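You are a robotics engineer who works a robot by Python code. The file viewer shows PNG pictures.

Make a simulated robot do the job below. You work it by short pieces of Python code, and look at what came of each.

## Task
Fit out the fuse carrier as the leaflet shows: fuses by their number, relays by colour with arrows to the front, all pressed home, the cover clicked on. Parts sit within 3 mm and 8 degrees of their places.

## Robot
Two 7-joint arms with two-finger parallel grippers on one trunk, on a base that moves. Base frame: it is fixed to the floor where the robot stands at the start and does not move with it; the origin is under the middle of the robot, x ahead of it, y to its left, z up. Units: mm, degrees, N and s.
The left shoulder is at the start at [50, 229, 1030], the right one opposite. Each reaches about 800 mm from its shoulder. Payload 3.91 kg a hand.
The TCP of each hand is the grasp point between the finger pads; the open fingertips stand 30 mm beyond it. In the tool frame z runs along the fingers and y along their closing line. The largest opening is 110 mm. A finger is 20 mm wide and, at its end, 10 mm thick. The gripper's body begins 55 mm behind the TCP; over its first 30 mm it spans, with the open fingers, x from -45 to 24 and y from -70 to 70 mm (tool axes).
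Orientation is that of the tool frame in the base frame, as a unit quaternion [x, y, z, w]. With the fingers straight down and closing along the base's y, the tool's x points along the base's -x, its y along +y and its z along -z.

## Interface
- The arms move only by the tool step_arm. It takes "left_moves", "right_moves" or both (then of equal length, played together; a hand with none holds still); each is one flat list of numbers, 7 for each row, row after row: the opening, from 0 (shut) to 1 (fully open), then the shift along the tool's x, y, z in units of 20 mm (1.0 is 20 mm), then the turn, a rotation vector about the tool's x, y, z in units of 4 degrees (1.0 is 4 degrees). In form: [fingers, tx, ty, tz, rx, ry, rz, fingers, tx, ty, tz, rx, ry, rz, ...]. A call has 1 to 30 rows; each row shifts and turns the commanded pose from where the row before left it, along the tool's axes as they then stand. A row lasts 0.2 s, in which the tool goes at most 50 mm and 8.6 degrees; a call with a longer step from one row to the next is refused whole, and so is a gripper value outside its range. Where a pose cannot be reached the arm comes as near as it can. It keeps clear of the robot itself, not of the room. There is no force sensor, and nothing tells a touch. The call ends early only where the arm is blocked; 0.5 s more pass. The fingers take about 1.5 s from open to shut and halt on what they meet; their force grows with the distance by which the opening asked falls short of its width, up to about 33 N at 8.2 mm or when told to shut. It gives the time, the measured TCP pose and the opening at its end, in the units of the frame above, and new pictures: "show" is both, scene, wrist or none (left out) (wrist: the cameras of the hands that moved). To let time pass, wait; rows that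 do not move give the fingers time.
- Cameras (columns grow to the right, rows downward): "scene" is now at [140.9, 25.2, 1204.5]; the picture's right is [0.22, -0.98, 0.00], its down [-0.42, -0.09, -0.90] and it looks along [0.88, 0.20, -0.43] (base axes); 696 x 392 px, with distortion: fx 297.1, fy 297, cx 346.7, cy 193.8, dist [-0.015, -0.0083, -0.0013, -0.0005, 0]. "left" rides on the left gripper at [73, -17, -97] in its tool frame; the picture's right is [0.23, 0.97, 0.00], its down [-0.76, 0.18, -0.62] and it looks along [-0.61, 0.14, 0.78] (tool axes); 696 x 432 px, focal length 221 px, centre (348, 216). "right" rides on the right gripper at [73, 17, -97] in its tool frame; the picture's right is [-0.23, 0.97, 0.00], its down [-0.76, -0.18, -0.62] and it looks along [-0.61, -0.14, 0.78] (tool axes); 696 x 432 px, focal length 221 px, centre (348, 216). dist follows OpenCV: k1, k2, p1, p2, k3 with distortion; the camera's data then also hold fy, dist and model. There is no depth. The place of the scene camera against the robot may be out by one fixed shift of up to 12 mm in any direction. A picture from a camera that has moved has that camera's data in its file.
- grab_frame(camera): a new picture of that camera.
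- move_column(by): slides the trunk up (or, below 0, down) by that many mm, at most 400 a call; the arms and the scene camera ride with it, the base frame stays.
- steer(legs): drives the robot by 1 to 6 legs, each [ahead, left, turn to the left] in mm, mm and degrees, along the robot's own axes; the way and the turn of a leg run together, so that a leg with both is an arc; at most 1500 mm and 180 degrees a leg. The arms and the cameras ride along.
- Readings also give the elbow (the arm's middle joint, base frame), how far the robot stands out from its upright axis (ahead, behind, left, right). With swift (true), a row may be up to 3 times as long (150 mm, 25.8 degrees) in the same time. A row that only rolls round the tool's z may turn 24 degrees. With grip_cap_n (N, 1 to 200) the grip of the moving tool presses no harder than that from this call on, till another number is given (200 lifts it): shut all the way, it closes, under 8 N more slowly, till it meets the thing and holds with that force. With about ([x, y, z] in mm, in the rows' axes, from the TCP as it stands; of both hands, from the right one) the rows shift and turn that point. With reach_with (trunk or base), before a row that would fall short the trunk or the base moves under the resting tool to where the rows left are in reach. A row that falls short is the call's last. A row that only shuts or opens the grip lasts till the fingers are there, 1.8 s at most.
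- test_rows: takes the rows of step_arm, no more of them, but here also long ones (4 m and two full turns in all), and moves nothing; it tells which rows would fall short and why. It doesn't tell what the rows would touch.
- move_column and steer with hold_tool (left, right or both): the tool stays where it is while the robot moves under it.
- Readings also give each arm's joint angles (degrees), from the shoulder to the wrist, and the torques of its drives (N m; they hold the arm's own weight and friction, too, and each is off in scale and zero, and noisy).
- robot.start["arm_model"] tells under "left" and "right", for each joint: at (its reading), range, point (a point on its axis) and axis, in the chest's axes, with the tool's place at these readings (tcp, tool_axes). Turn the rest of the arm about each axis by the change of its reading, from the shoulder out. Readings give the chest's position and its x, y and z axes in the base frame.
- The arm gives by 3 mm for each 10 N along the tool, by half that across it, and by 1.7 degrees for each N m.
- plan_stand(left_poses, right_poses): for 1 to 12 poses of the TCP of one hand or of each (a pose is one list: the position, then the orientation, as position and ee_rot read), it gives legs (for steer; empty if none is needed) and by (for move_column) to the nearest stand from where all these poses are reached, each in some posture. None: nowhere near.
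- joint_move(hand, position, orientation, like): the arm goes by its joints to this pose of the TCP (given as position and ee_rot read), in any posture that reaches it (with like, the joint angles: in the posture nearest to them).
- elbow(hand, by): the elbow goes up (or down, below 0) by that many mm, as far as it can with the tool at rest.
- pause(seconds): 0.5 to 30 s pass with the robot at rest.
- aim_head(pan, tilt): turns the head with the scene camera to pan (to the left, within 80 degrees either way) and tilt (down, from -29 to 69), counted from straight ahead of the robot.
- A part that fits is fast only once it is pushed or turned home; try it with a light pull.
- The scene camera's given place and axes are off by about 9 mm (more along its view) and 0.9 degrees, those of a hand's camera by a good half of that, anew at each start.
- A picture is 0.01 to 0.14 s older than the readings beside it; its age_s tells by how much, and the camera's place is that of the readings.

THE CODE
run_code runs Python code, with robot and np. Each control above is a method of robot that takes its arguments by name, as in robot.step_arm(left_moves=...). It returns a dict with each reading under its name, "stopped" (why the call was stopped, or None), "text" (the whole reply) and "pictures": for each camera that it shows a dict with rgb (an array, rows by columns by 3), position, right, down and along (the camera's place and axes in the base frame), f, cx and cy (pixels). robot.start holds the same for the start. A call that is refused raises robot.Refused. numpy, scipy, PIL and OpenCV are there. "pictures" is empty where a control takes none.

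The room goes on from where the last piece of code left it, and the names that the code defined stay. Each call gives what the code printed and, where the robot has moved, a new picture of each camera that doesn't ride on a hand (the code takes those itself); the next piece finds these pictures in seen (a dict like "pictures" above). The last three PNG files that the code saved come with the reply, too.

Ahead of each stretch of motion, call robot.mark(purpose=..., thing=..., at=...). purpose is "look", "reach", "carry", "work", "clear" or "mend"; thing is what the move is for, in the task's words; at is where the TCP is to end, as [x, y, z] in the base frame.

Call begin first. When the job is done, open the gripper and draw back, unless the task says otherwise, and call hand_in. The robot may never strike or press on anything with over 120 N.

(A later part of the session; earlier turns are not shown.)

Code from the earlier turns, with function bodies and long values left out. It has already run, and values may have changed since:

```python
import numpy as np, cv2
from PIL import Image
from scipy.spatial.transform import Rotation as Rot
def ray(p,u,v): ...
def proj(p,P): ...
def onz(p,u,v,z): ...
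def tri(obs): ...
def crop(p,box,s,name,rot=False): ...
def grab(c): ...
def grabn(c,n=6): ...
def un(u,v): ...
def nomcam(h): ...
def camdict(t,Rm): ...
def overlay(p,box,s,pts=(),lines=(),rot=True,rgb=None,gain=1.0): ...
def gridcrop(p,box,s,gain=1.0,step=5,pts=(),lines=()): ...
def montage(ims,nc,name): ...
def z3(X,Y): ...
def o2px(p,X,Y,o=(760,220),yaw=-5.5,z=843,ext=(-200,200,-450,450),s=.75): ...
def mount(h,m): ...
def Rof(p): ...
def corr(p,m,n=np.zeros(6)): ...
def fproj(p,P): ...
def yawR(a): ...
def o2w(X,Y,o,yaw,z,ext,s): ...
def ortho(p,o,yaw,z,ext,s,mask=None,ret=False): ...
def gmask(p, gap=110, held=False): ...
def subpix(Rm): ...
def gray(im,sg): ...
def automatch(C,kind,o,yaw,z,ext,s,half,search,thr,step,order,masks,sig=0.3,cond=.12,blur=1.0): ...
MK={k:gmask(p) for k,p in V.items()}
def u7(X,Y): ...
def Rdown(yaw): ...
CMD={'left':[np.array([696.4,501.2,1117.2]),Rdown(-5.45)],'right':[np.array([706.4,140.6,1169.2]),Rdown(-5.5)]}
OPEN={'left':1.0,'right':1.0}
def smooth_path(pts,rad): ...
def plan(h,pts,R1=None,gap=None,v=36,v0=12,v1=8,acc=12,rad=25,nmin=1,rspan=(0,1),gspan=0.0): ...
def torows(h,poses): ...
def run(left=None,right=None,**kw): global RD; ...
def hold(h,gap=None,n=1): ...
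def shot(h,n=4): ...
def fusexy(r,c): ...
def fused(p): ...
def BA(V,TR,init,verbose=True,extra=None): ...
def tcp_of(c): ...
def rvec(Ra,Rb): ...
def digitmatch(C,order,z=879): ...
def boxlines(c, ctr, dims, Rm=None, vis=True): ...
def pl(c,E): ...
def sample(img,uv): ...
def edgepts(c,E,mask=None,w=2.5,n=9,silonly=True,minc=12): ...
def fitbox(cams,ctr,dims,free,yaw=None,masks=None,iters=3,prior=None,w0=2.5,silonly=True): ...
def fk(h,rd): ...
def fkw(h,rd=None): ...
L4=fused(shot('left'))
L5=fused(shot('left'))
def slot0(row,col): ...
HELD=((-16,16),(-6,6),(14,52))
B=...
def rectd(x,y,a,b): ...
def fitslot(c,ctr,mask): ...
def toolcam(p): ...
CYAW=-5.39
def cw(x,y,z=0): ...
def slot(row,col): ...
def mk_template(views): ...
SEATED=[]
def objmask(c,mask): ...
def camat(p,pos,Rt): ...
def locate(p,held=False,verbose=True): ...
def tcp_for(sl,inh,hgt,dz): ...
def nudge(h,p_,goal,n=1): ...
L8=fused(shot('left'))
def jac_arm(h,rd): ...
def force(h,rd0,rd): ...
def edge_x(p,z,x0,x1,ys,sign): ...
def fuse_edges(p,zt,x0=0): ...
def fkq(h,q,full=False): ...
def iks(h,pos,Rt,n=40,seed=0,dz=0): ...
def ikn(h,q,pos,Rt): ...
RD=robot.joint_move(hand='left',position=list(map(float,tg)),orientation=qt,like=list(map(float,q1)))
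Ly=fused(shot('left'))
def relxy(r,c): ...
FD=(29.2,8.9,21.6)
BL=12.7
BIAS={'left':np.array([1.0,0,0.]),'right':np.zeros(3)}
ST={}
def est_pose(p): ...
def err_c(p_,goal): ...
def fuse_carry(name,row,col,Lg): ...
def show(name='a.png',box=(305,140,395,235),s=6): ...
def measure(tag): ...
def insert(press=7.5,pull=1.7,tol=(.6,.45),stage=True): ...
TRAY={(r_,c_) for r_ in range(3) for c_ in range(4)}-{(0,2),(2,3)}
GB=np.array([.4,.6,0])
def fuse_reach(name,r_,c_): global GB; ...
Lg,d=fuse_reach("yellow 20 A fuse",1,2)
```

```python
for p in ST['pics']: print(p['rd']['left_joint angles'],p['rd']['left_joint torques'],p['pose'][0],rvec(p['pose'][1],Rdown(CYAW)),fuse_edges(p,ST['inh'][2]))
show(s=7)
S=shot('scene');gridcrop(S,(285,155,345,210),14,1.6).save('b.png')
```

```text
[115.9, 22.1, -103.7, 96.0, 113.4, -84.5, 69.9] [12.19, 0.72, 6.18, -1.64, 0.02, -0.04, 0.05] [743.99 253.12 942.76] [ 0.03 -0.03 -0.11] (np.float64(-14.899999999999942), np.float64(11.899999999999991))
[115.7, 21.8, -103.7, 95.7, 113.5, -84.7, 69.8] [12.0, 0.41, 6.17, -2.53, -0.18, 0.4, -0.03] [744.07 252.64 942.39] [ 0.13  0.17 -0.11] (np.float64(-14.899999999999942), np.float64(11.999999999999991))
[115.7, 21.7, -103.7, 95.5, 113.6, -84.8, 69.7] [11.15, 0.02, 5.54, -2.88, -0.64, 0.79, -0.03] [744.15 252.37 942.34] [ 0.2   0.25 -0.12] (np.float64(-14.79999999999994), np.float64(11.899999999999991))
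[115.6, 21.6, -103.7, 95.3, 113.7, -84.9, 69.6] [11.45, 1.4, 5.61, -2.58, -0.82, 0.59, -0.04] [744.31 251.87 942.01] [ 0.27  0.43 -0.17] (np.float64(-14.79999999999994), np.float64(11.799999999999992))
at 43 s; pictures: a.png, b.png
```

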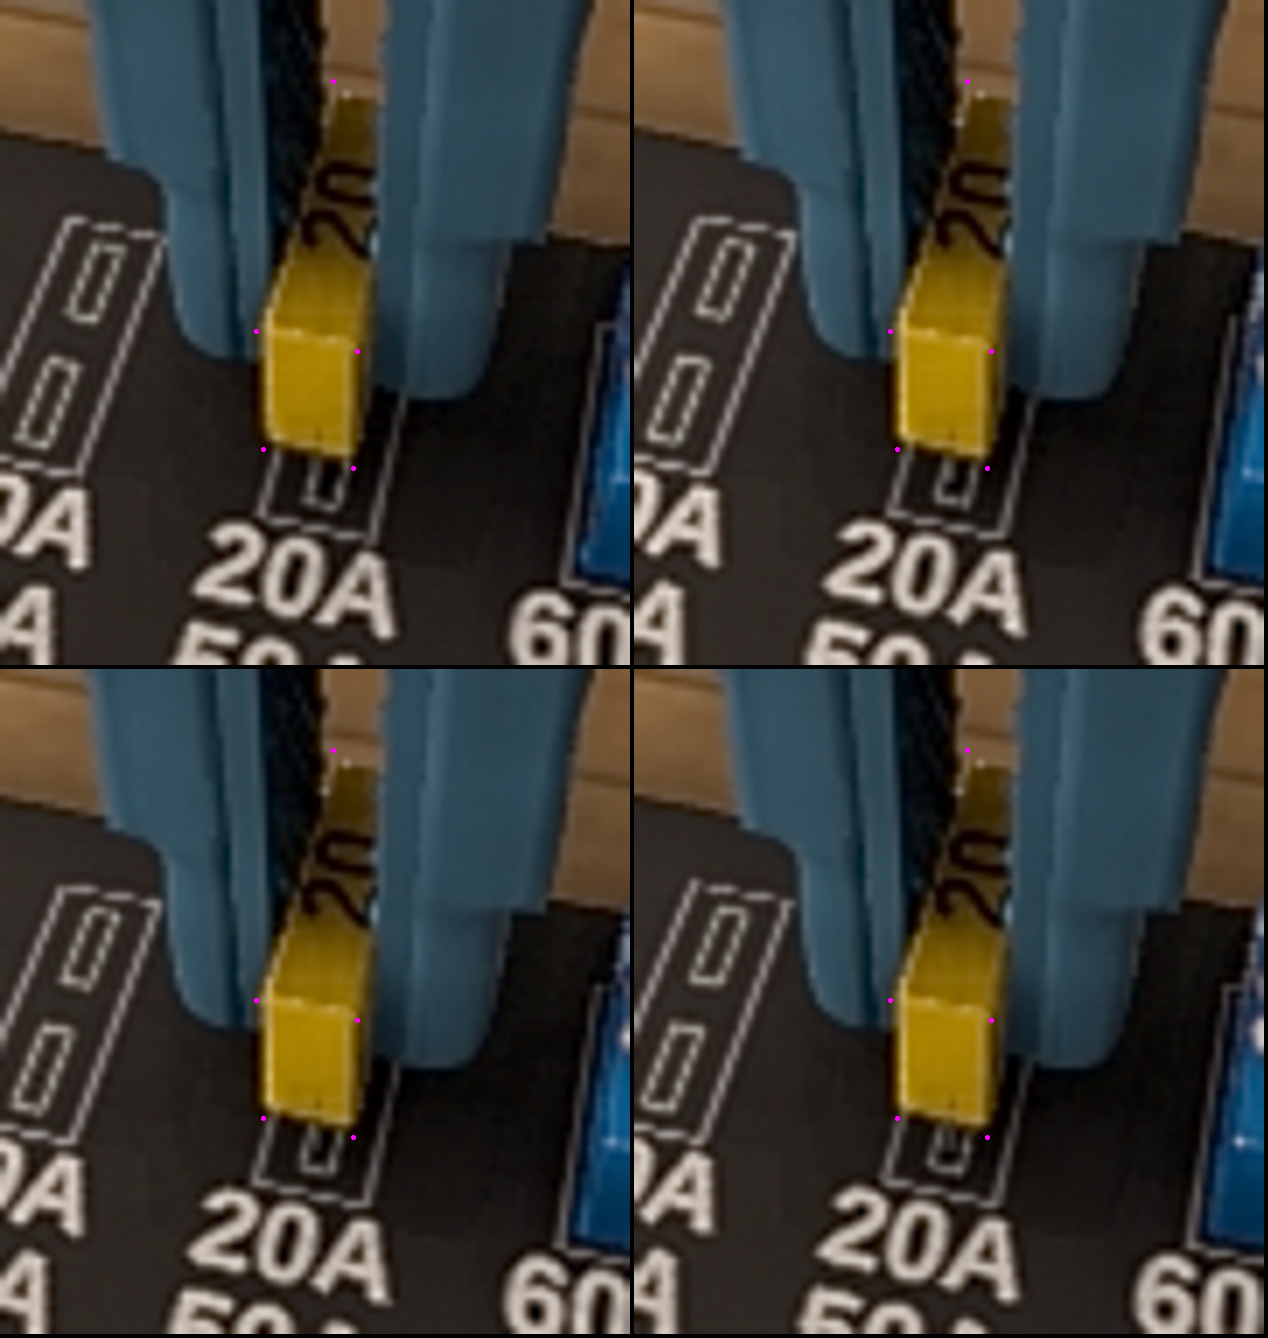

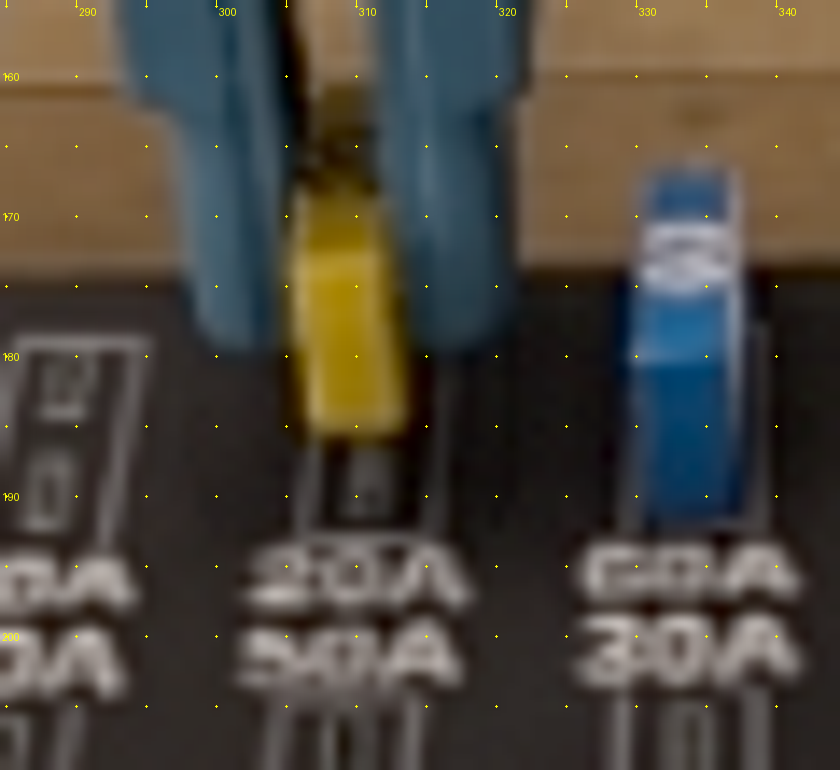

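```python
print(L8['rd']['left_joint torques'])
ST['inh'][:2]=[-.55,-.15]
seat=tcp_for(ST['sl'],ST['inh'],21.6,0);print(seat)
c0=CMD['left'][0]
run([(np.array([seat[0]-.6,seat[1]-.6,c0[2]-d]),CMD['left'][1],0.) for d in(.5,4)]);p_,e=measure('started');print(RD['left_joint torques'])
```

```text
[11.26, 0.7, 5.69, -2.43, 0.01, 0.03, 0.07]
[744.35 252.49 927.66]
left n 2 t 43.8 cmd [743.75 251.89 936.85] read-cmd [-1.35 -0.69  1.75] rot [ 0.13  0.22 -0.11] gap 8.0
   started to seat [-1.22 -0.4  10.59] act-cmd [-0.66  0.31  1.4 ] F [ 2.3 -1.2 -2.5] edge -14.8
[11.45, 0.8, 5.69, -2.13, -0.36, 0.41, 0.01]
at 44 s; pictures: scene
```

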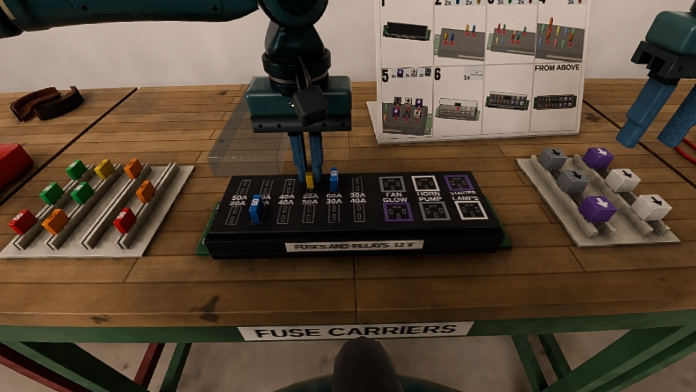

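```python
run(plan('left',[[742.9,251.9,seat[2]-6.5]],v=5,v0=4.5,v1=3.5));p_,e=measure('pressed');print(RD['left_joint torques'])
p=ST['p'];c=p['c']
overlay(p,(290,130,410,235),9,gain=1.4,lines=pl(c,boxlines(c,ST['sl']+[0,0,21.6],FD))).save('a.png')
S=shot('scene');gridcrop(S,(285,155,345,210),14,1.6).save('b.png')
```

```text
left n 4 t 44.9 cmd [742.9  251.9  921.16] read-cmd [0.1  1.6  9.24] rot [-0.11  0.01  0.  ] gap 8.0
   pressed to seat [-1.31 -0.31  2.96] act-cmd [0.12 0.41 9.46] F [  2.7  -3.5 -20.2] edge -14.7
[5.17, -1.97, 0.92, -0.06, -0.29, 0.92, 0.0]
at 45 s; pictures: scene, a.png, b.png
```

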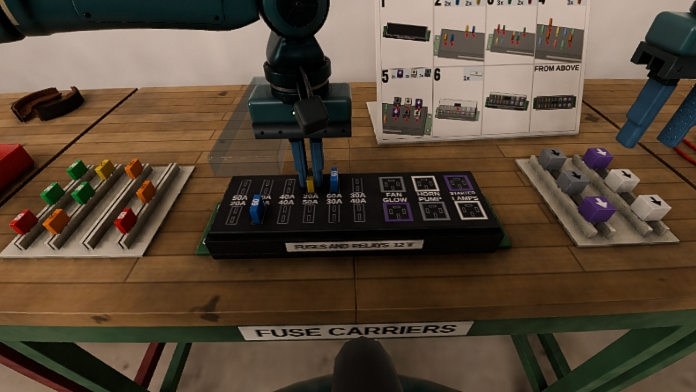

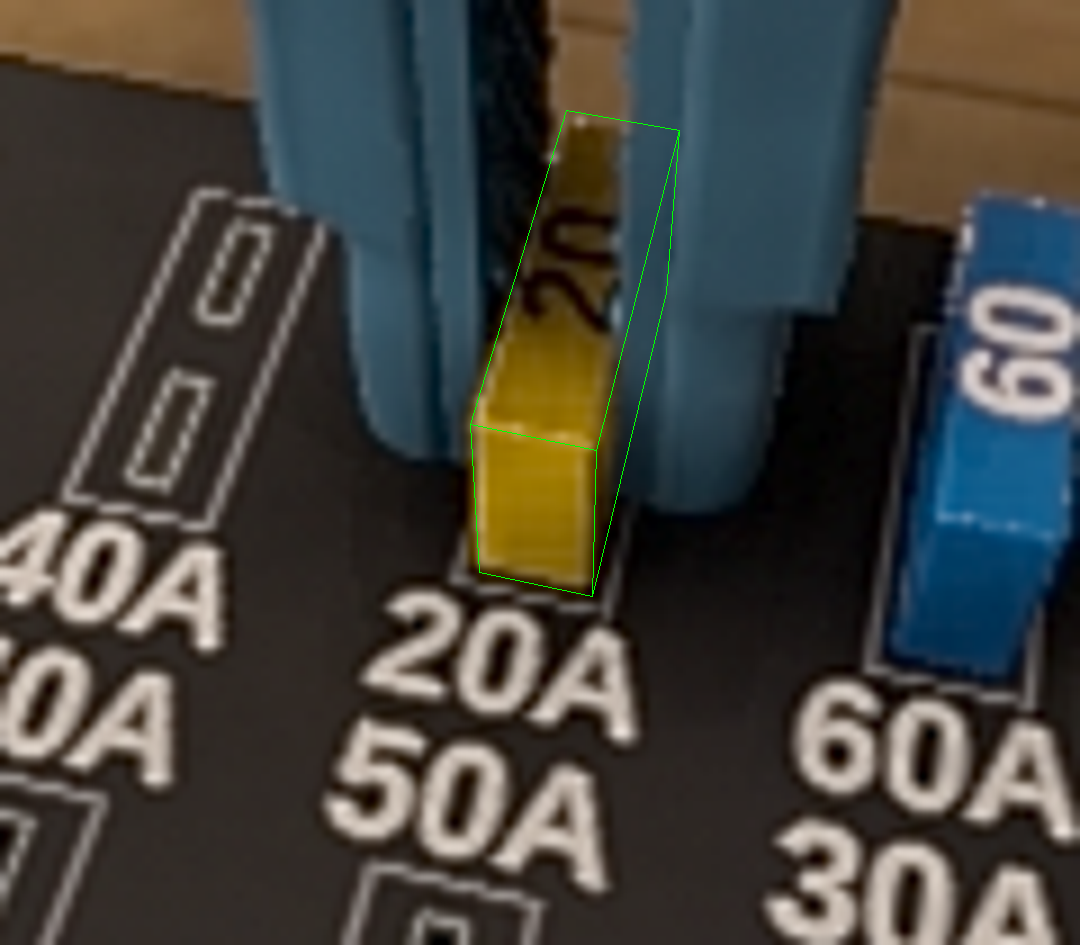

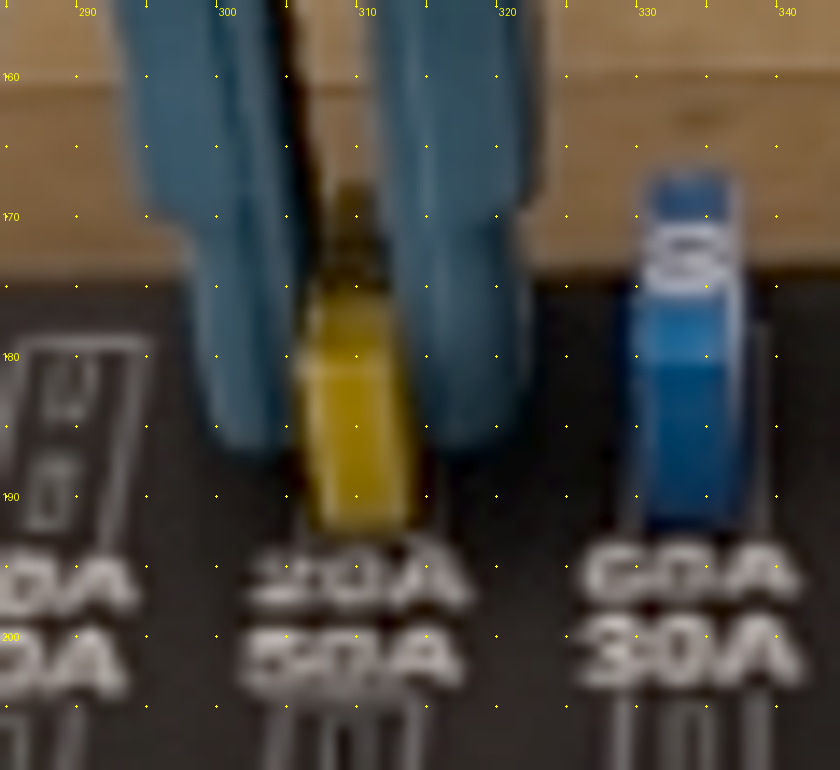

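```python
zp=p_[2]
run(plan('left',[[742.9,251.9,zp+1.7]],v=7,v0=7,v1=3));p_,e=measure('pulled');print(p_[2]-zp)
SEATED.append((ST['sl'],FD))
# table-plane template for locating the hand over the trays
TO=np.array([850,250,B['z']['t']]);TE=(-280,330,-700,650);
def woodband(c,mask,s=1.0):
    im,m,uv=ortho(c,TO,CYAW,B['z']['t'],TE,s,mask,True)
    hsv=cv2.cvtColor(cv2.GaussianBlur(im,(0,0),1.5),cv2.COLOR_RGB2HSV)
    m=m&(hsv[...,0]>6)&(hsv[...,0]<23)&(hsv[...,1]>75)&(hsv[...,1]<205)
    m=cv2.erode(cv2.morphologyEx(m.astype(np.uint8),cv2.MORPH_CLOSE,np.ones((5,5))),np.ones((11,11))).astype(np.float32)
    g=np.log(cv2.cvtColor(im,cv2.COLOR_RGB2GRAY).astype(np.float32)+15)
    bl=lambda sg:cv2.GaussianBlur(g*m,(0,0),sg)/(cv2.GaussianBlur(m,(0,0),sg)+1e-6)
    J=np.abs(np.gradient(uv[...,0],axis=1)*np.gradient(uv[...,1],axis=0)-np.gradient(uv[...,0],axis=0)*np.gradient(uv[...,1],axis=1))
    return (bl(1.3)-bl(6))*m,m,J
def scenemask(c,mask):
    m=mask.copy()
    for ctr,dims,z0,z1 in[((790,572),(200,200),836,881),((722,-178),(190,150),836,885),(cw(0,-145)[:2],(135,420),836,895),((1010,330),(400,140),836,900),((1000,-80),(220,440),836,1150),((800,870),(240,230),836,880)]:
        P=np.array([np.r_[ctr,0]+yawR(CYAW)@[a*dims[0]/2,b*dims[1]/2,d] for a in np.linspace(-1,1,5) for b in np.linspace(-1,1,5) for d in(z0,z1)])
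        P=P[(P-c['position'])@c['along']>15]
        if len(P)>2: cv2.fillConvexPoly(m,cv2.convexHull(np.clip(fproj(c,P),-5000,5000).round().astype(np.int32)),0)
    return m
acc=0;ws=0
for k in('L1','L2','L3','L4','L6','R1','S2'):
    g_,m_,J=woodband(B['C'][k],scenemask(B['C'][k],MK[k]));W=m_*np.minimum(J,1)**2;acc=acc+g_*W;ws=ws+W
WT=(acc/(ws+1e-9)).astype(np.float32);WM=(ws>.004)
WM[:,:]&=(np.arange(WM.shape[0])[:,None]<330+265)
Image.fromarray(np.clip(128+WT*WM*900,0,255).astype(np.uint8)).save('a.png')
def locate_t(p,held=False,verbose=True,p0=None):
    h=p['cam'];pf,R0=fkw(h,p['rd']);p0=pf if p0 is None else p0;x=np.zeros(6);mk=gmask(p,p['gap'],held)
    pose=lambda x:(p0+x[:3],Rot.from_rotvec(np.radians(x[3:])).as_matrix()@R0)
    gy,gx=np.gradient(WT)
    for it in range(5):
        c=camat(p,*pose(x));g_,m_,J=woodband(c,scenemask(c,mk));ok=(m_>0)&WM&(J>.06);ok[1::2]=False;ok[:,1::2]=False
        Y,X=np.nonzero(ok);P=o2w(X,Y,TO,CYAW,B['z']['t'],TE,1);uv=fproj(c,P);A=[]
        for j in range(6):
            y=x.copy();y[j]+=.05;c2=camat(p,*pose(y));d=c2['along']+((uv[:,:1]-c2['cx'])*c2['right']+(uv[:,1:]-c2['cy'])*c2['down'])/221
            dP=(c2['position']+d*((B['z']['t']-c2['position'][2])/d[:,2:])-P)@yawR(CYAW)/.05
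            A.append(-gx[Y,X]*dP[:,1]-gy[Y,X]*dP[:,0])
        A=np.array(A).T;a=(g_[Y,X]@WT[Y,X])/(WT[Y,X]@WT[Y,X]);r=g_[Y,X]/a-WT[Y,X];sg=1.5*np.median(np.abs(r));w=1/(sg*3)/np.sqrt(1+(r/sg/2)**2)
        Pr=np.diag(1/np.array([1.5,1.0,1.5,.06,.06,.06])**2);H=(A*w[:,None]).T@(A*w[:,None])+Pr
        x=x+np.linalg.solve(H,(A*w[:,None]).T@(r*w)-Pr@x)
    if verbose: print('  locate_t n',len(r),'ncc',round(np.corrcoef(g_[Y,X],WT[Y,X])[0,1],2),'vis-fk',pose(x)[0]-pf,x[3:],'sd',np.sqrt(np.diag(np.linalg.inv(H)))[:3])
    p['pose']=pose(x);p['c']=camat(p,*pose(x));return pose(x)
for p in(L4,L5,Ly,Lg): print(locate_t(p)[0])
print(locate_t(ST['pics'][0],HELD)[0],locate(ST['pics'][0],HELD)[0])
```

```text
left n 3 t 45.7 cmd [742.9  251.9  932.32] read-cmd [ 0.3   1.5  -1.82] rot [0.13 0.22 0.  ] gap 8.0
   pulled to seat [-1.18 -0.38  3.03] act-cmd [ 0.25  0.32 -1.63] F [1.7 0.2 3.9] edge -14.7
0.07221667096348483
  locate_t n 5546 ncc 0.99 vis-fk [ 0.58 -0.09  0.55] [-0.01 -0.01  0.04] sd [0.02 0.03 0.03]
[735.4  561.77 894.83]
  locate_t n 5570 ncc 0.99 vis-fk [ 0.56 -0.1   0.42] [-0.02 -0.01  0.05] sd [0.02 0.03 0.03]
[735.38 561.76 894.7 ]
  locate_t n 20542 ncc 0.76 vis-fk [-0.22 -0.3  -0.78] [0.06 0.04 0.  ] sd [0.09 0.12 0.08]
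[ 846.81  501.25 1045.16]
  locate_t n 1678 ncc 0.97 vis-fk [ 0.06 -0.72 -0.19] [ 0.   -0.03 -0.05] sd [0.06 0.15 0.08]
[794.58 556.07 893.14]
  locate_t n 10564 ncc 0.9 vis-fk [-0.27  0.48 -0.47] [ 0.03  0.12 -0.06] sd [0.07 0.15 0.06]
  locate n 43 rms 0.06 vis-fk [-0.2   0.04 -0.71  0.03  0.06 -0.04]
[743.92 253.56 943.01] [743.99 253.12 942.76]
at 46 s; pictures: scene, a.png
```

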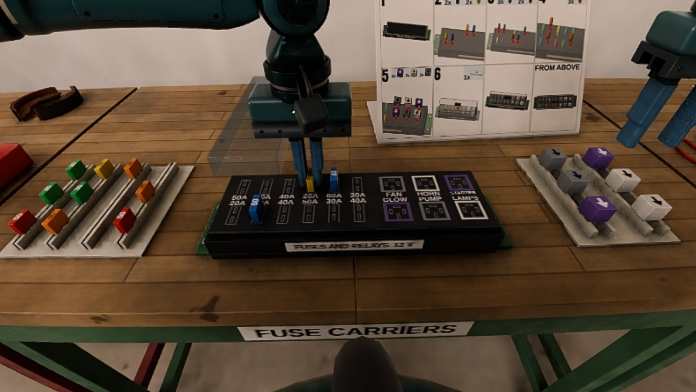

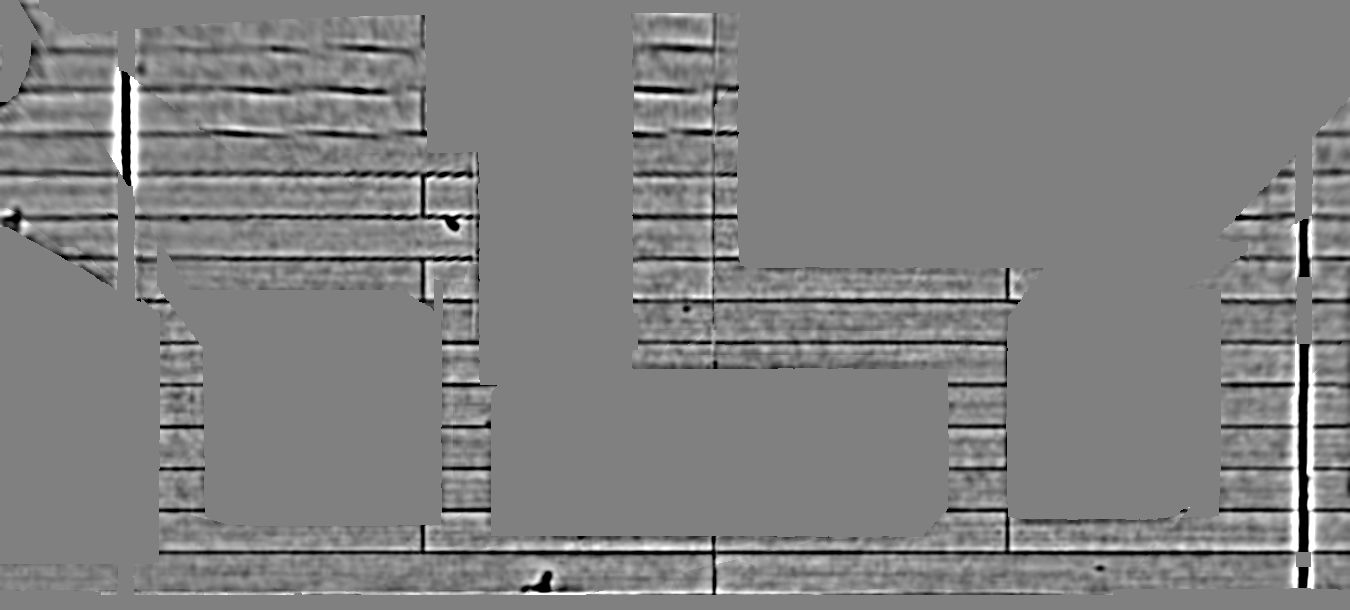

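```python
print(fuse_edges(ST['pics'][0],-17.1))
def fuse_carry(name,row,col,Lg):
    h='left';sl=slot(row,col)
    run(hold(h,0));assert 6<RD['left_finger_gap']<9.5
    Lc=fused(shot(h));pc=locate_t(Lc,HELD)[0];zt=878.75-pc[2];e0=fuse_edges(Lc,zt)[0];ST['Lc']=Lc
    print('  closed at',pc,'before',Lg['pose'][0],'zt',round(zt,2),'edge',round(e0,2))
    inh=np.array([e0+14.25,0,zt]);goal=tcp_for(sl,inh,21.6,BL+3.5);end=goal-BIAS[h];p0=CMD[h][0]
    robot.mark(purpose="carry",thing=name,at=list(tcp_for(sl,inh,21.6,0)))
    run(plan(h,[[p0[0],p0[1],983],[end[0],end[1],983],end],Rdown(CYAW),v=40,v0=11,v1=2.5,acc=7.5,rad=[45,19]))
    p=fused(shot(h));e=fuse_edges(p,zt)
    if abs(e[0]-e0)>.5: print('  SHIFTED in hand',e[0]-e0);inh[2]+=(e[0]-e0)/.40
    else: inh[0]=e[0]+14.25
    p_,R_=locate(p,HELD);p['pose']=(p_,R_);BIAS[h]=.5*BIAS[h]+.5*(p_-CMD[h][0])*[1,1,0]
    print('edges',np.array(e),'inh',inh,'err',err_c(p_,tcp_for(sl,inh,21.6,BL+3.5)),'rot',rvec(R_,Rdown(CYAW)),'act-cmd',p_-CMD[h][0])
    ST.update(name=name,sl=sl,inh=inh,p=p,free=RD,pics=[Lc,p],h=h,hgt=21.6,bl=BL,held=HELD,dims=FD)
def fuse_reach(name,r_,c_):
    global GB
    h='left';c0=CMD[h][0].copy()
    robot.mark(purpose="clear",thing=ST['name'],at=list(c0))
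    run(hold(h,20))
    g=fusexy(r_,c_)+[.6,0,15.9];robot.mark(purpose="reach",thing=name,at=list(g));e=g-GB
    run(plan(h,[[c0[0],c0[1],967],[e[0],e[1],967],e],v=42,v0=11,v1=2.5,acc=8,rad=[17,40]))
    p=fused(shot(h));pe=locate_t(p)[0];GB=.5*GB+.5*(pe-e)*[1,1,0];c=p['c']
    x,er,n=fitbox([c],fusexy(r_,c_),(28.4,8.3,21),[0,1]);d=err_c(x[:3],pe)
    print('fuse from TCP',d,'fit',round(er,2),n,'tcp-goal',pe-g)
    L=[]
    for a in TRAY: L+=pl(c,boxlines(c,fusexy(*a),FD))
    overlay(p,(270,130,430,250),5,lines=L).save('g.png');TRAY.discard((r_,c_))
    return p,d
GB=np.array([.2,.4,0])
Lg,d=fuse_reach("yellow 20 A fuse",2,1)
```

```text
(np.float64(-13.39999999999992), np.float64(13.299999999999986))
left n 1 t 46.3 cmd [742.9  251.9  932.32] read-cmd [ 1.4   0.1  -0.22] rot [0.13 0.22 0.  ] gap 19.7
left n 16 t 49.8 cmd [858.93 599.7  894.9 ] read-cmd [ 0.97  1.4  -1.1 ] rot [ 0.13  0.22 -0.11] gap 19.7
  locate_t n 2313 ncc 0.86 vis-fk [-0.23 -0.63  0.41] [-0.04  0.06 -0.01] sd [0.1  0.17 0.09]
fuse from TCP [ -0.99   1.34 -15.34] fit 0.44 38 tcp-goal [ 0.64 -1.1  -0.56]
at 50 s; pictures: scene, g.png
```

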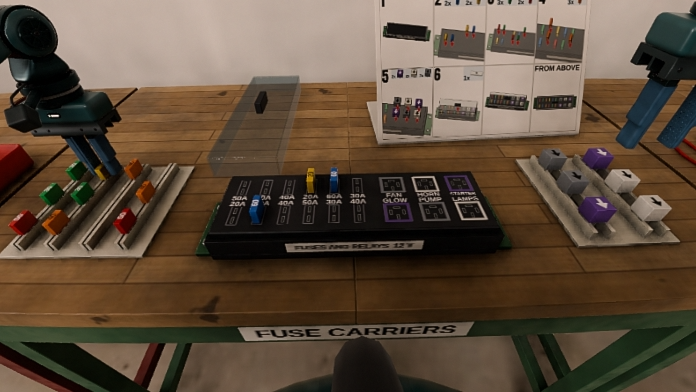

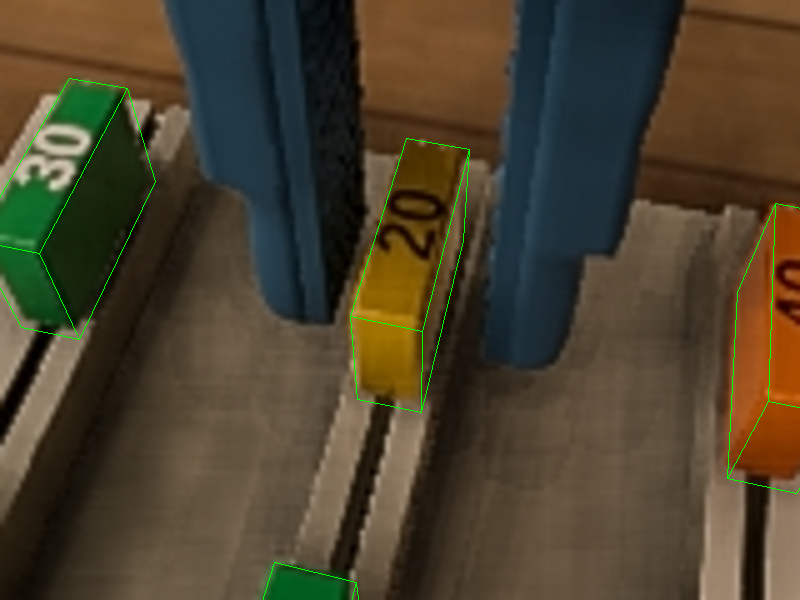

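```python
fuse_carry("yellow 20 A fuse",'F',1,Lg);ST['pics']=[Lg]+ST['pics'];show()
```

```text
left n 1 t 50.6 cmd [858.93 599.7  894.9 ] read-cmd [ 0.97  1.9  -1.2 ] rot [0.24 0.22 0.  ] gap 7.4
  locate_t n 2348 ncc 0.86 vis-fk [-0.03 -0.86  0.45] [ 0.02  0.06 -0.06] sd [0.1  0.17 0.09]
  closed at [859.74 599.48 894.28] before [859.77 599.   894.34] zt -15.53 edge -14.3
left n 15 t 53.9 cmd [698.29 352.65 945.57] read-cmd [ 1.01 -0.35  0.23] rot [0.13 0.22 0.  ] gap 7.4
  locate n 26 rms 0.05 vis-fk [ 0.17  0.08 -0.64  0.03  0.02 -0.01]
edges [-14.5  13.8] inh [ -0.25   0.   -15.53] err [0.47 0.44 0.67] rot [ 0.14  0.24 -0.05] act-cmd [1.52 0.77 0.37]
at 54 s; pictures: scene, a.png
```

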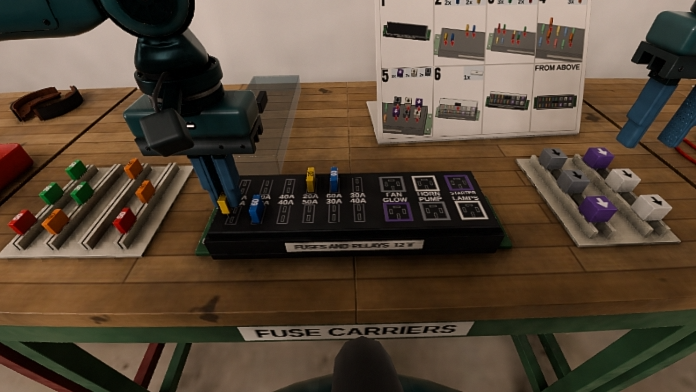

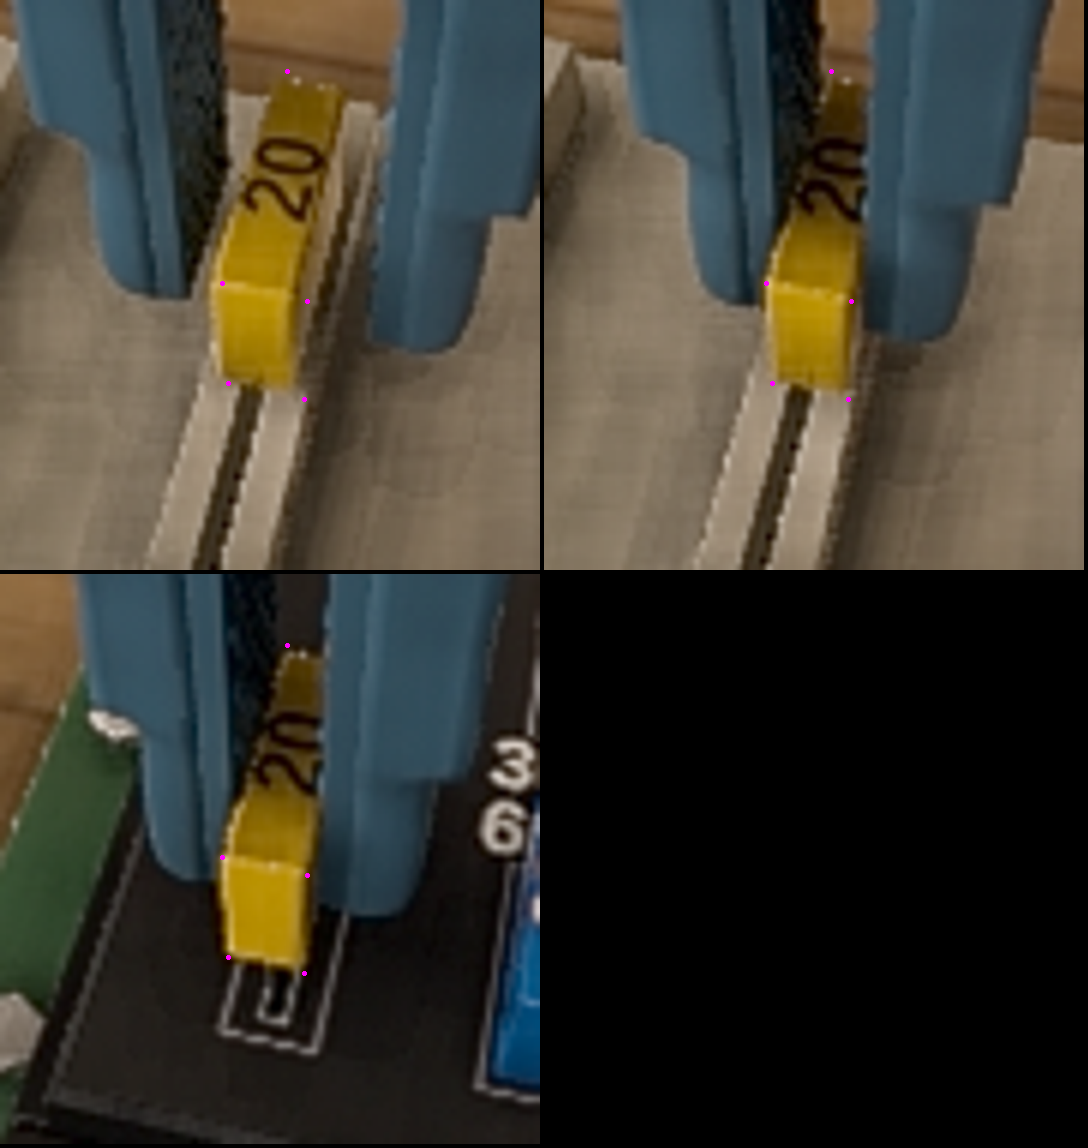

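```python
insert(tol=(1.1,.9));show()
Lg,d=fuse_reach("green 30 A fuse",1,1)
```

```text
left n 3 t 54.9 cmd [697.78 352.25 934.4 ] read-cmd [1.52 1.25 0.8 ] rot [0.13 0.22 0.  ] gap 7.4
   started to seat [ 0.16 -0.26  7.  ] act-cmd [1.65 0.49 1.67] F [ 0.5  0.2 -2.8] edge -14.5
left n 4 t 55.8 cmd [697.78 352.25 921.2 ] read-cmd [0.82 0.15 7.6 ] rot [ 0.11 -0.01  0.12] gap 7.4
   pressed to seat [-0.07 -0.3   0.11] act-cmd [1.42 0.47 7.98] F [  0.9  -4.3 -18.1] edge -14.5
left n 2 t 56.6 cmd [697.78 352.25 930.69] read-cmd [ 0.92  0.15 -1.89] rot [0.12 0.11 0.12] gap 7.4
   pulled to seat [-0.01 -0.27  0.25] act-cmd [ 1.48  0.5  -1.38] F [-1.5 -1.9  3.3] edge -14.5
left n 1 t 57.2 cmd [697.78 352.25 930.69] read-cmd [ 0.42 -0.05 -0.39] rot [0.23 0.1  0.12] gap 19.6
left n 14 t 60.3 cmd [799.06 605.99 894.9 ] read-cmd [ 1.04 -1.29 -1.3 ] rot [ 0.11 -0.01  0.12] gap 19.6
  locate_t n 2061 ncc 0.97 vis-fk [-0.13 -0.39 -1.31] [ 0.02 -0.01 -0.  ] sd [0.09 0.14 0.1 ]
fuse from TCP [ -1.89   0.48 -15.09] fit 0.3 38 tcp-goal [ 1.8  -0.39 -0.81]
at 60 s; pictures: scene, a.png, g.png
```

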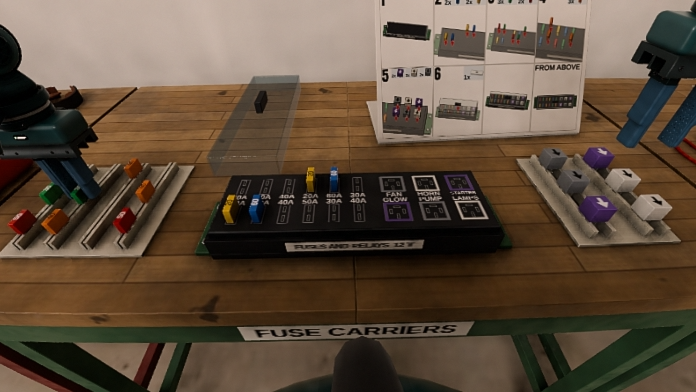

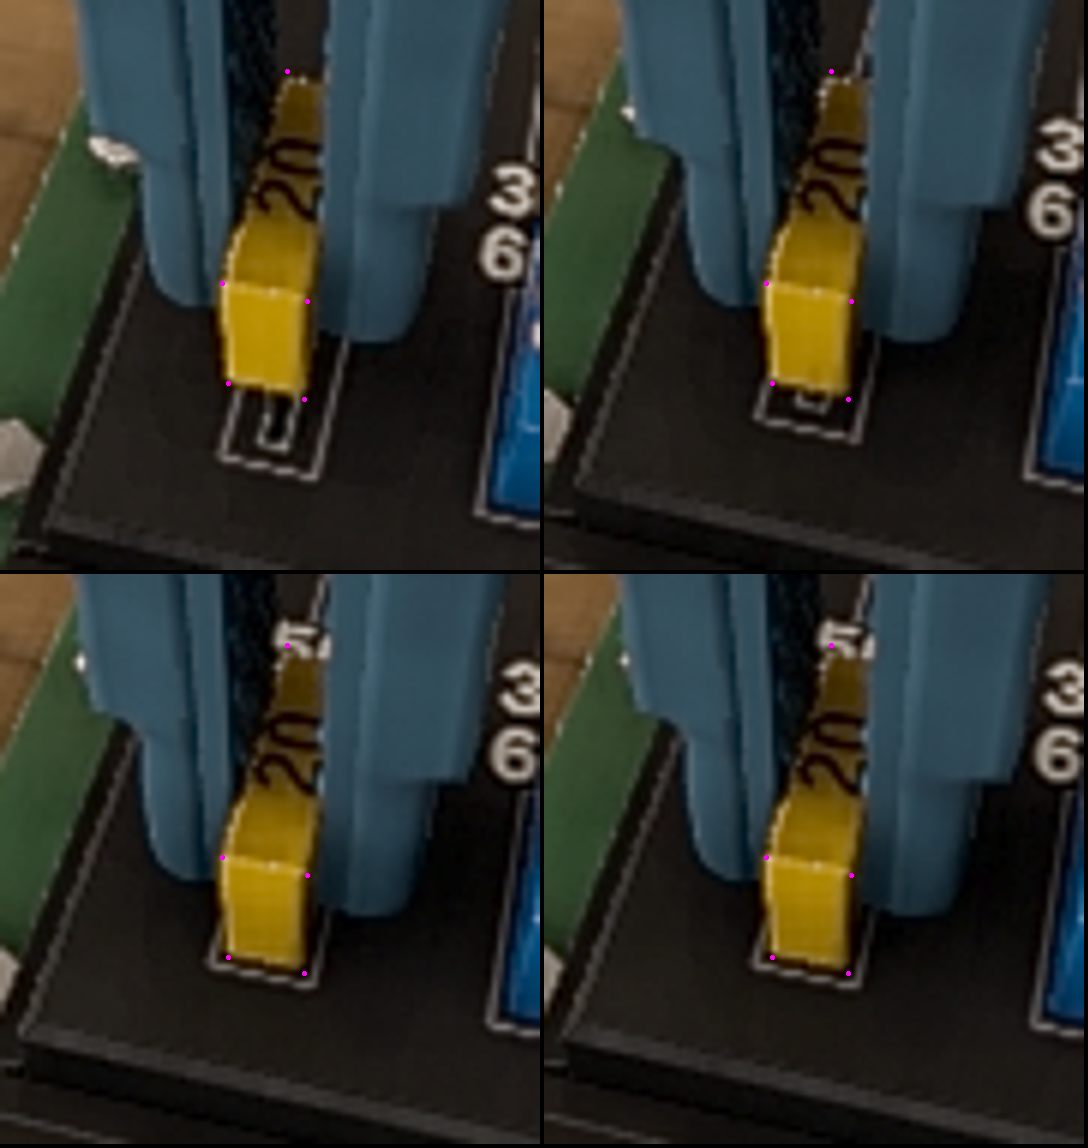

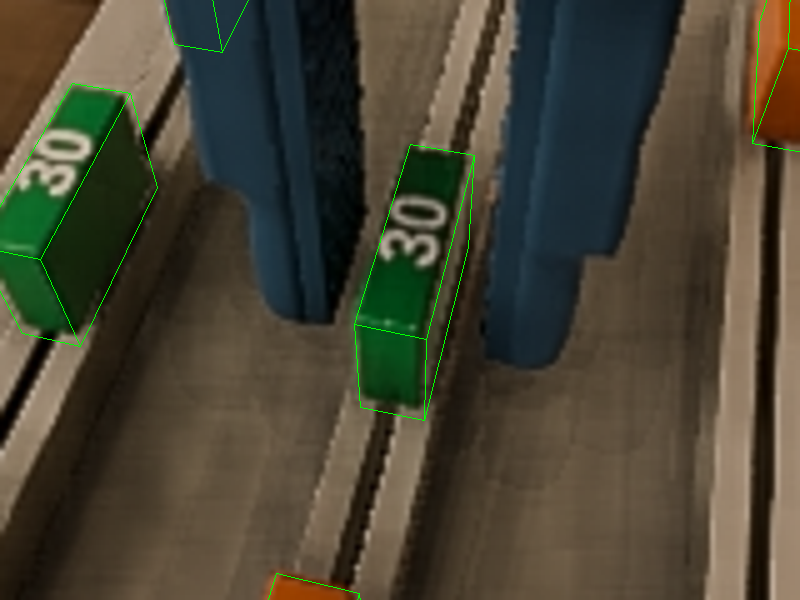

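```python
def cycle(name,row,col,nxt=None):
    global Lg
    fuse_carry(name,row,col,Lg)
    e=err_c(ST['p']['pose'][0],tcp_for(ST['sl'],ST['inh'],21.6,0))
    if abs(ST['inh'][2]+15.9)>2.6 or e[2]<BL+1.2: show();raise RuntimeError('look first')
    try: insert(tol=(1.3,1.1))
    finally: show()
    if nxt: 
        Lg,d=fuse_reach(*nxt)
cycle("green 30 A fuse",'B',2,("green 30 A fuse",1,0))
```

```text
left n 1 t 60.9 cmd [799.06 605.99 894.9 ] read-cmd [ 1.04 -1.29 -1.2 ] rot [ 0.12  0.11 -0.11] gap 7.7
  locate_t n 2104 ncc 0.97 vis-fk [-0.09 -0.4  -1.29] [ 0.01 -0.01 -0.01] sd [0.08 0.13 0.09]
  closed at [801.42 605.44 894.11] before [801.38 605.45 894.09] zt -15.36 edge -15.3
left n 15 t 64.2 cmd [749.69 315.44 945.24] read-cmd [ 0.31 -0.84  0.76] rot [ 0.11 -0.01  0.  ] gap 7.9
  locate n 25 rms 0.06 vis-fk [-0.34 -0.28  0.68 -0.02  0.04 -0.12]
edges [-15.6  11.5] inh [ -1.35   0.   -15.36] err [-0.15 -0.94  0.28] rot [0.1  0.08 0.06] act-cmd [ 1.22 -0.37  0.13]
left n 3 t 65.2 cmd [749.93 316.36 934.46] read-cmd [ 0.77 -1.36  0.44] rot [ 0.11 -0.12 -0.11] gap 7.9
   started to seat [ 0.08 -0.23  6.77] act-cmd [ 1.28 -0.61  1.2 ] F [-0.4 -0.1 -3.8] edge -15.5
left n 4 t 66.1 cmd [749.93 316.36 921.26] read-cmd [ 0.57 -0.16  8.34] rot [-0.12 -0.11  0.12] gap 7.9
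   pressed to seat [-0.04 -0.07  0.19] act-cmd [ 1.17 -0.44  7.82] F [  0.3  -0.4 -17.9] edge -15.7
left n 2 t 66.7 cmd [749.93 316.36 930.72] read-cmd [ 0.77 -0.16 -1.12] rot [0.01 0.11 0.  ] gap 7.9
   pulled to seat [ 0.18 -0.11  0.4 ] act-cmd [ 1.39 -0.5  -1.43] F [0.5 0.9 3.5] edge -15.8
left n 1 t 67.3 cmd [749.93 316.36 930.72] read-cmd [ 1.87 -0.16 -0.72] rot [0.12 0.11 0.  ] gap 19.7
left n 15 t 70.8 cmd [802.93 655.72 894.9 ] read-cmd [ 1.87 -0.62  0.3 ] rot [0.12 0.11 0.  ] gap 19.7
  locate_t n 1597 ncc 0.94 vis-fk [ 0.14 -0.3  -0.02] [-0.04 -0.   -0.02] sd [0.1  0.15 0.14]
fuse from TCP [ -0.98   0.33 -15.8 ] fit 0.25 37 tcp-goal [ 0.5   0.09 -0.1 ]
at 71 s; pictures: scene, a.png, g.png
```

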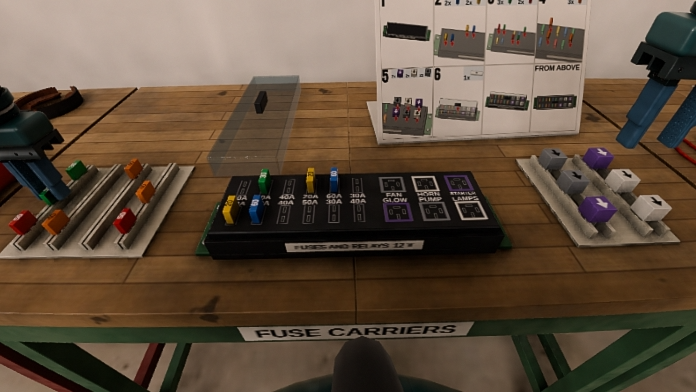

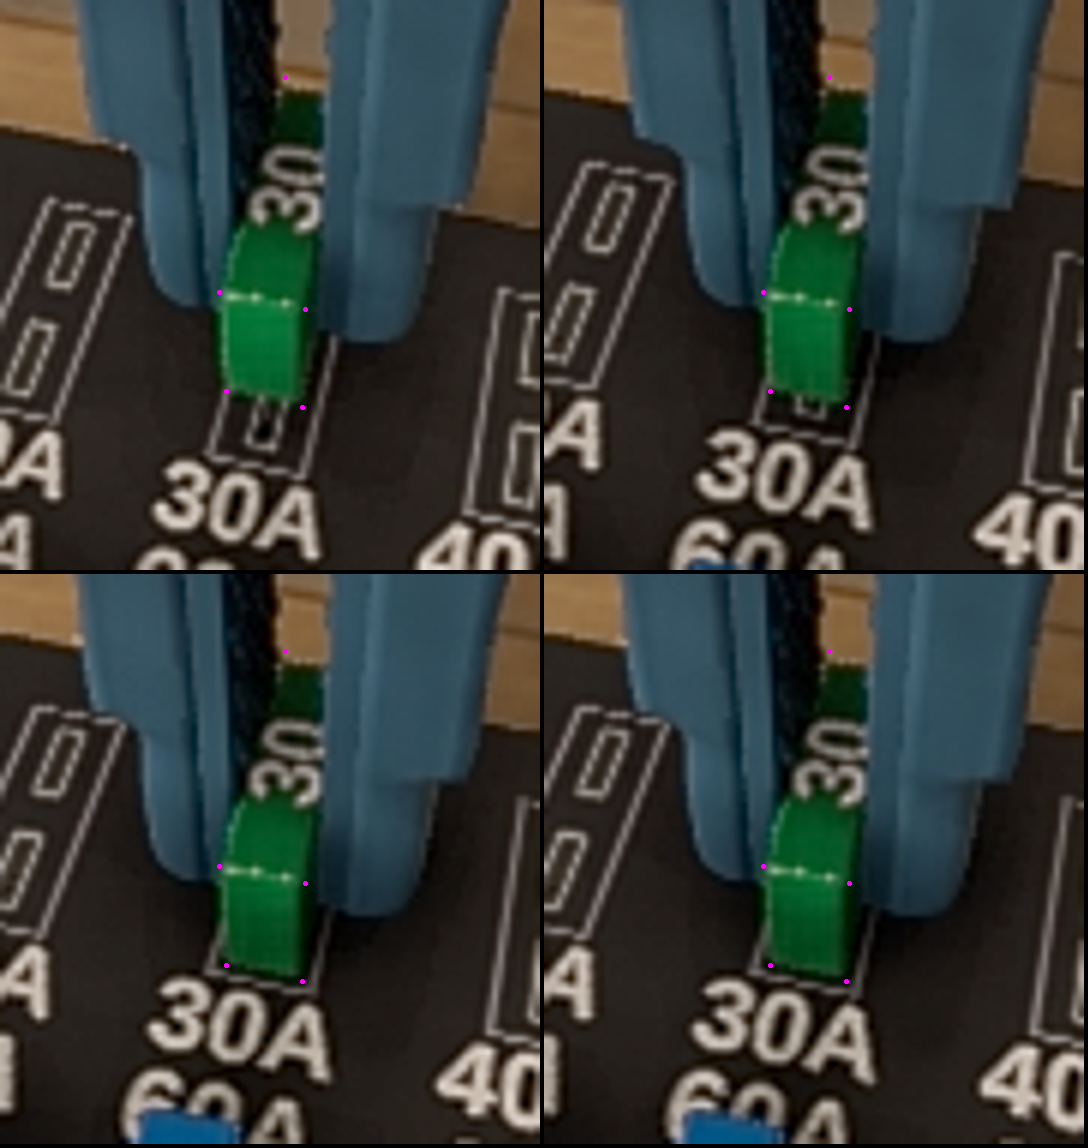

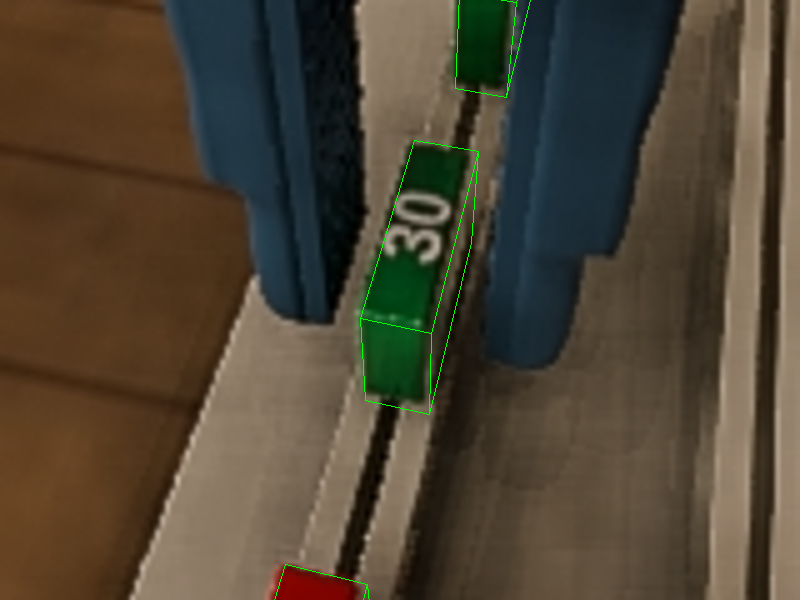

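```python
cycle("green 30 A fuse",'F',5,("green 30 A fuse",2,0))
```

```text
left n 1 t 71.5 cmd [802.93 655.72 894.9 ] read-cmd [ 1.77 -0.52  0.3 ] rot [0.12 0.11 0.  ] gap 7.7
  locate_t n 1736 ncc 0.94 vis-fk [-0.   -0.33  0.  ] [-0.06  0.   -0.03] sd [0.09 0.14 0.13]
  closed at [804.7  655.44 894.83] before [804.84 655.47 894.8 ] zt -16.08 edge -14.0
left n 19 t 75.7 cmd [685.59 225.53 945.89] read-cmd [ 1.21 -1.13 -1.09] rot [0.12 0.11 0.  ] gap 7.7
  locate n 39 rms 0.11 vis-fk [ 0.16 -0.08  0.3  -0.06  0.02  0.01]
edges [-14.1  15.5] inh [  0.15   0.   -16.08] err [ 0.31 -0.87 -1.47] rot [ 0.1   0.25 -0.01] act-cmd [ 1.52 -0.8  -1.55]
left n 3 t 76.8 cmd [685.36 226.42 936.86] read-cmd [ 0.04 -0.72  1.04] rot [0. 0. 0.] gap 7.7
   started to seat [-0.2  -0.18  7.69] act-cmd [ 1.3  -0.96  0.44] F [-0.9 -1.  -2.6] edge -14.2
left n 4 t 77.7 cmd [685.36 226.42 923.66] read-cmd [ 1.84 -1.72  6.94] rot [-0.23 -0.1  -0.11] gap 7.7
   pressed to seat [ 0.21  0.04 -0.03] act-cmd [ 1.74 -0.78  5.92] F [  0.7  -0.5 -14.6] edge -14.2
left n 2 t 78.3 cmd [685.36 226.42 932.05] read-cmd [ 1.94 -1.82 -1.45] rot [-0.11  0.01 -0.11] gap 7.7
   pulled to seat [ 0.32 -0.   -0.  ] act-cmd [ 1.84 -0.83 -2.44] F [-0.6  2.5  2.2] edge -14.2
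left n 1 t 78.9 cmd [685.36 226.42 932.05] read-cmd [ 1.44 -0.32 -1.45] rot [-0.22  0.13  0.  ] gap 19.8
left n 18 t 82.8 cmd [862.24 649.94 894.9 ] read-cmd [ 0.86 -1.04 -1.2 ] rot [-0.11  0.12  0.  ] gap 19.8
  locate_t n 2883 ncc 0.9 vis-fk [-0.26  0.17 -0.65] [-0.09 -0.01  0.02] sd [0.07 0.15 0.11]
fuse from TCP [ -0.99   0.53 -14.66] fit 0.29 38 tcp-goal [ 0.66  0.28 -1.24]
at 83 s; pictures: scene, a.png, g.png
```

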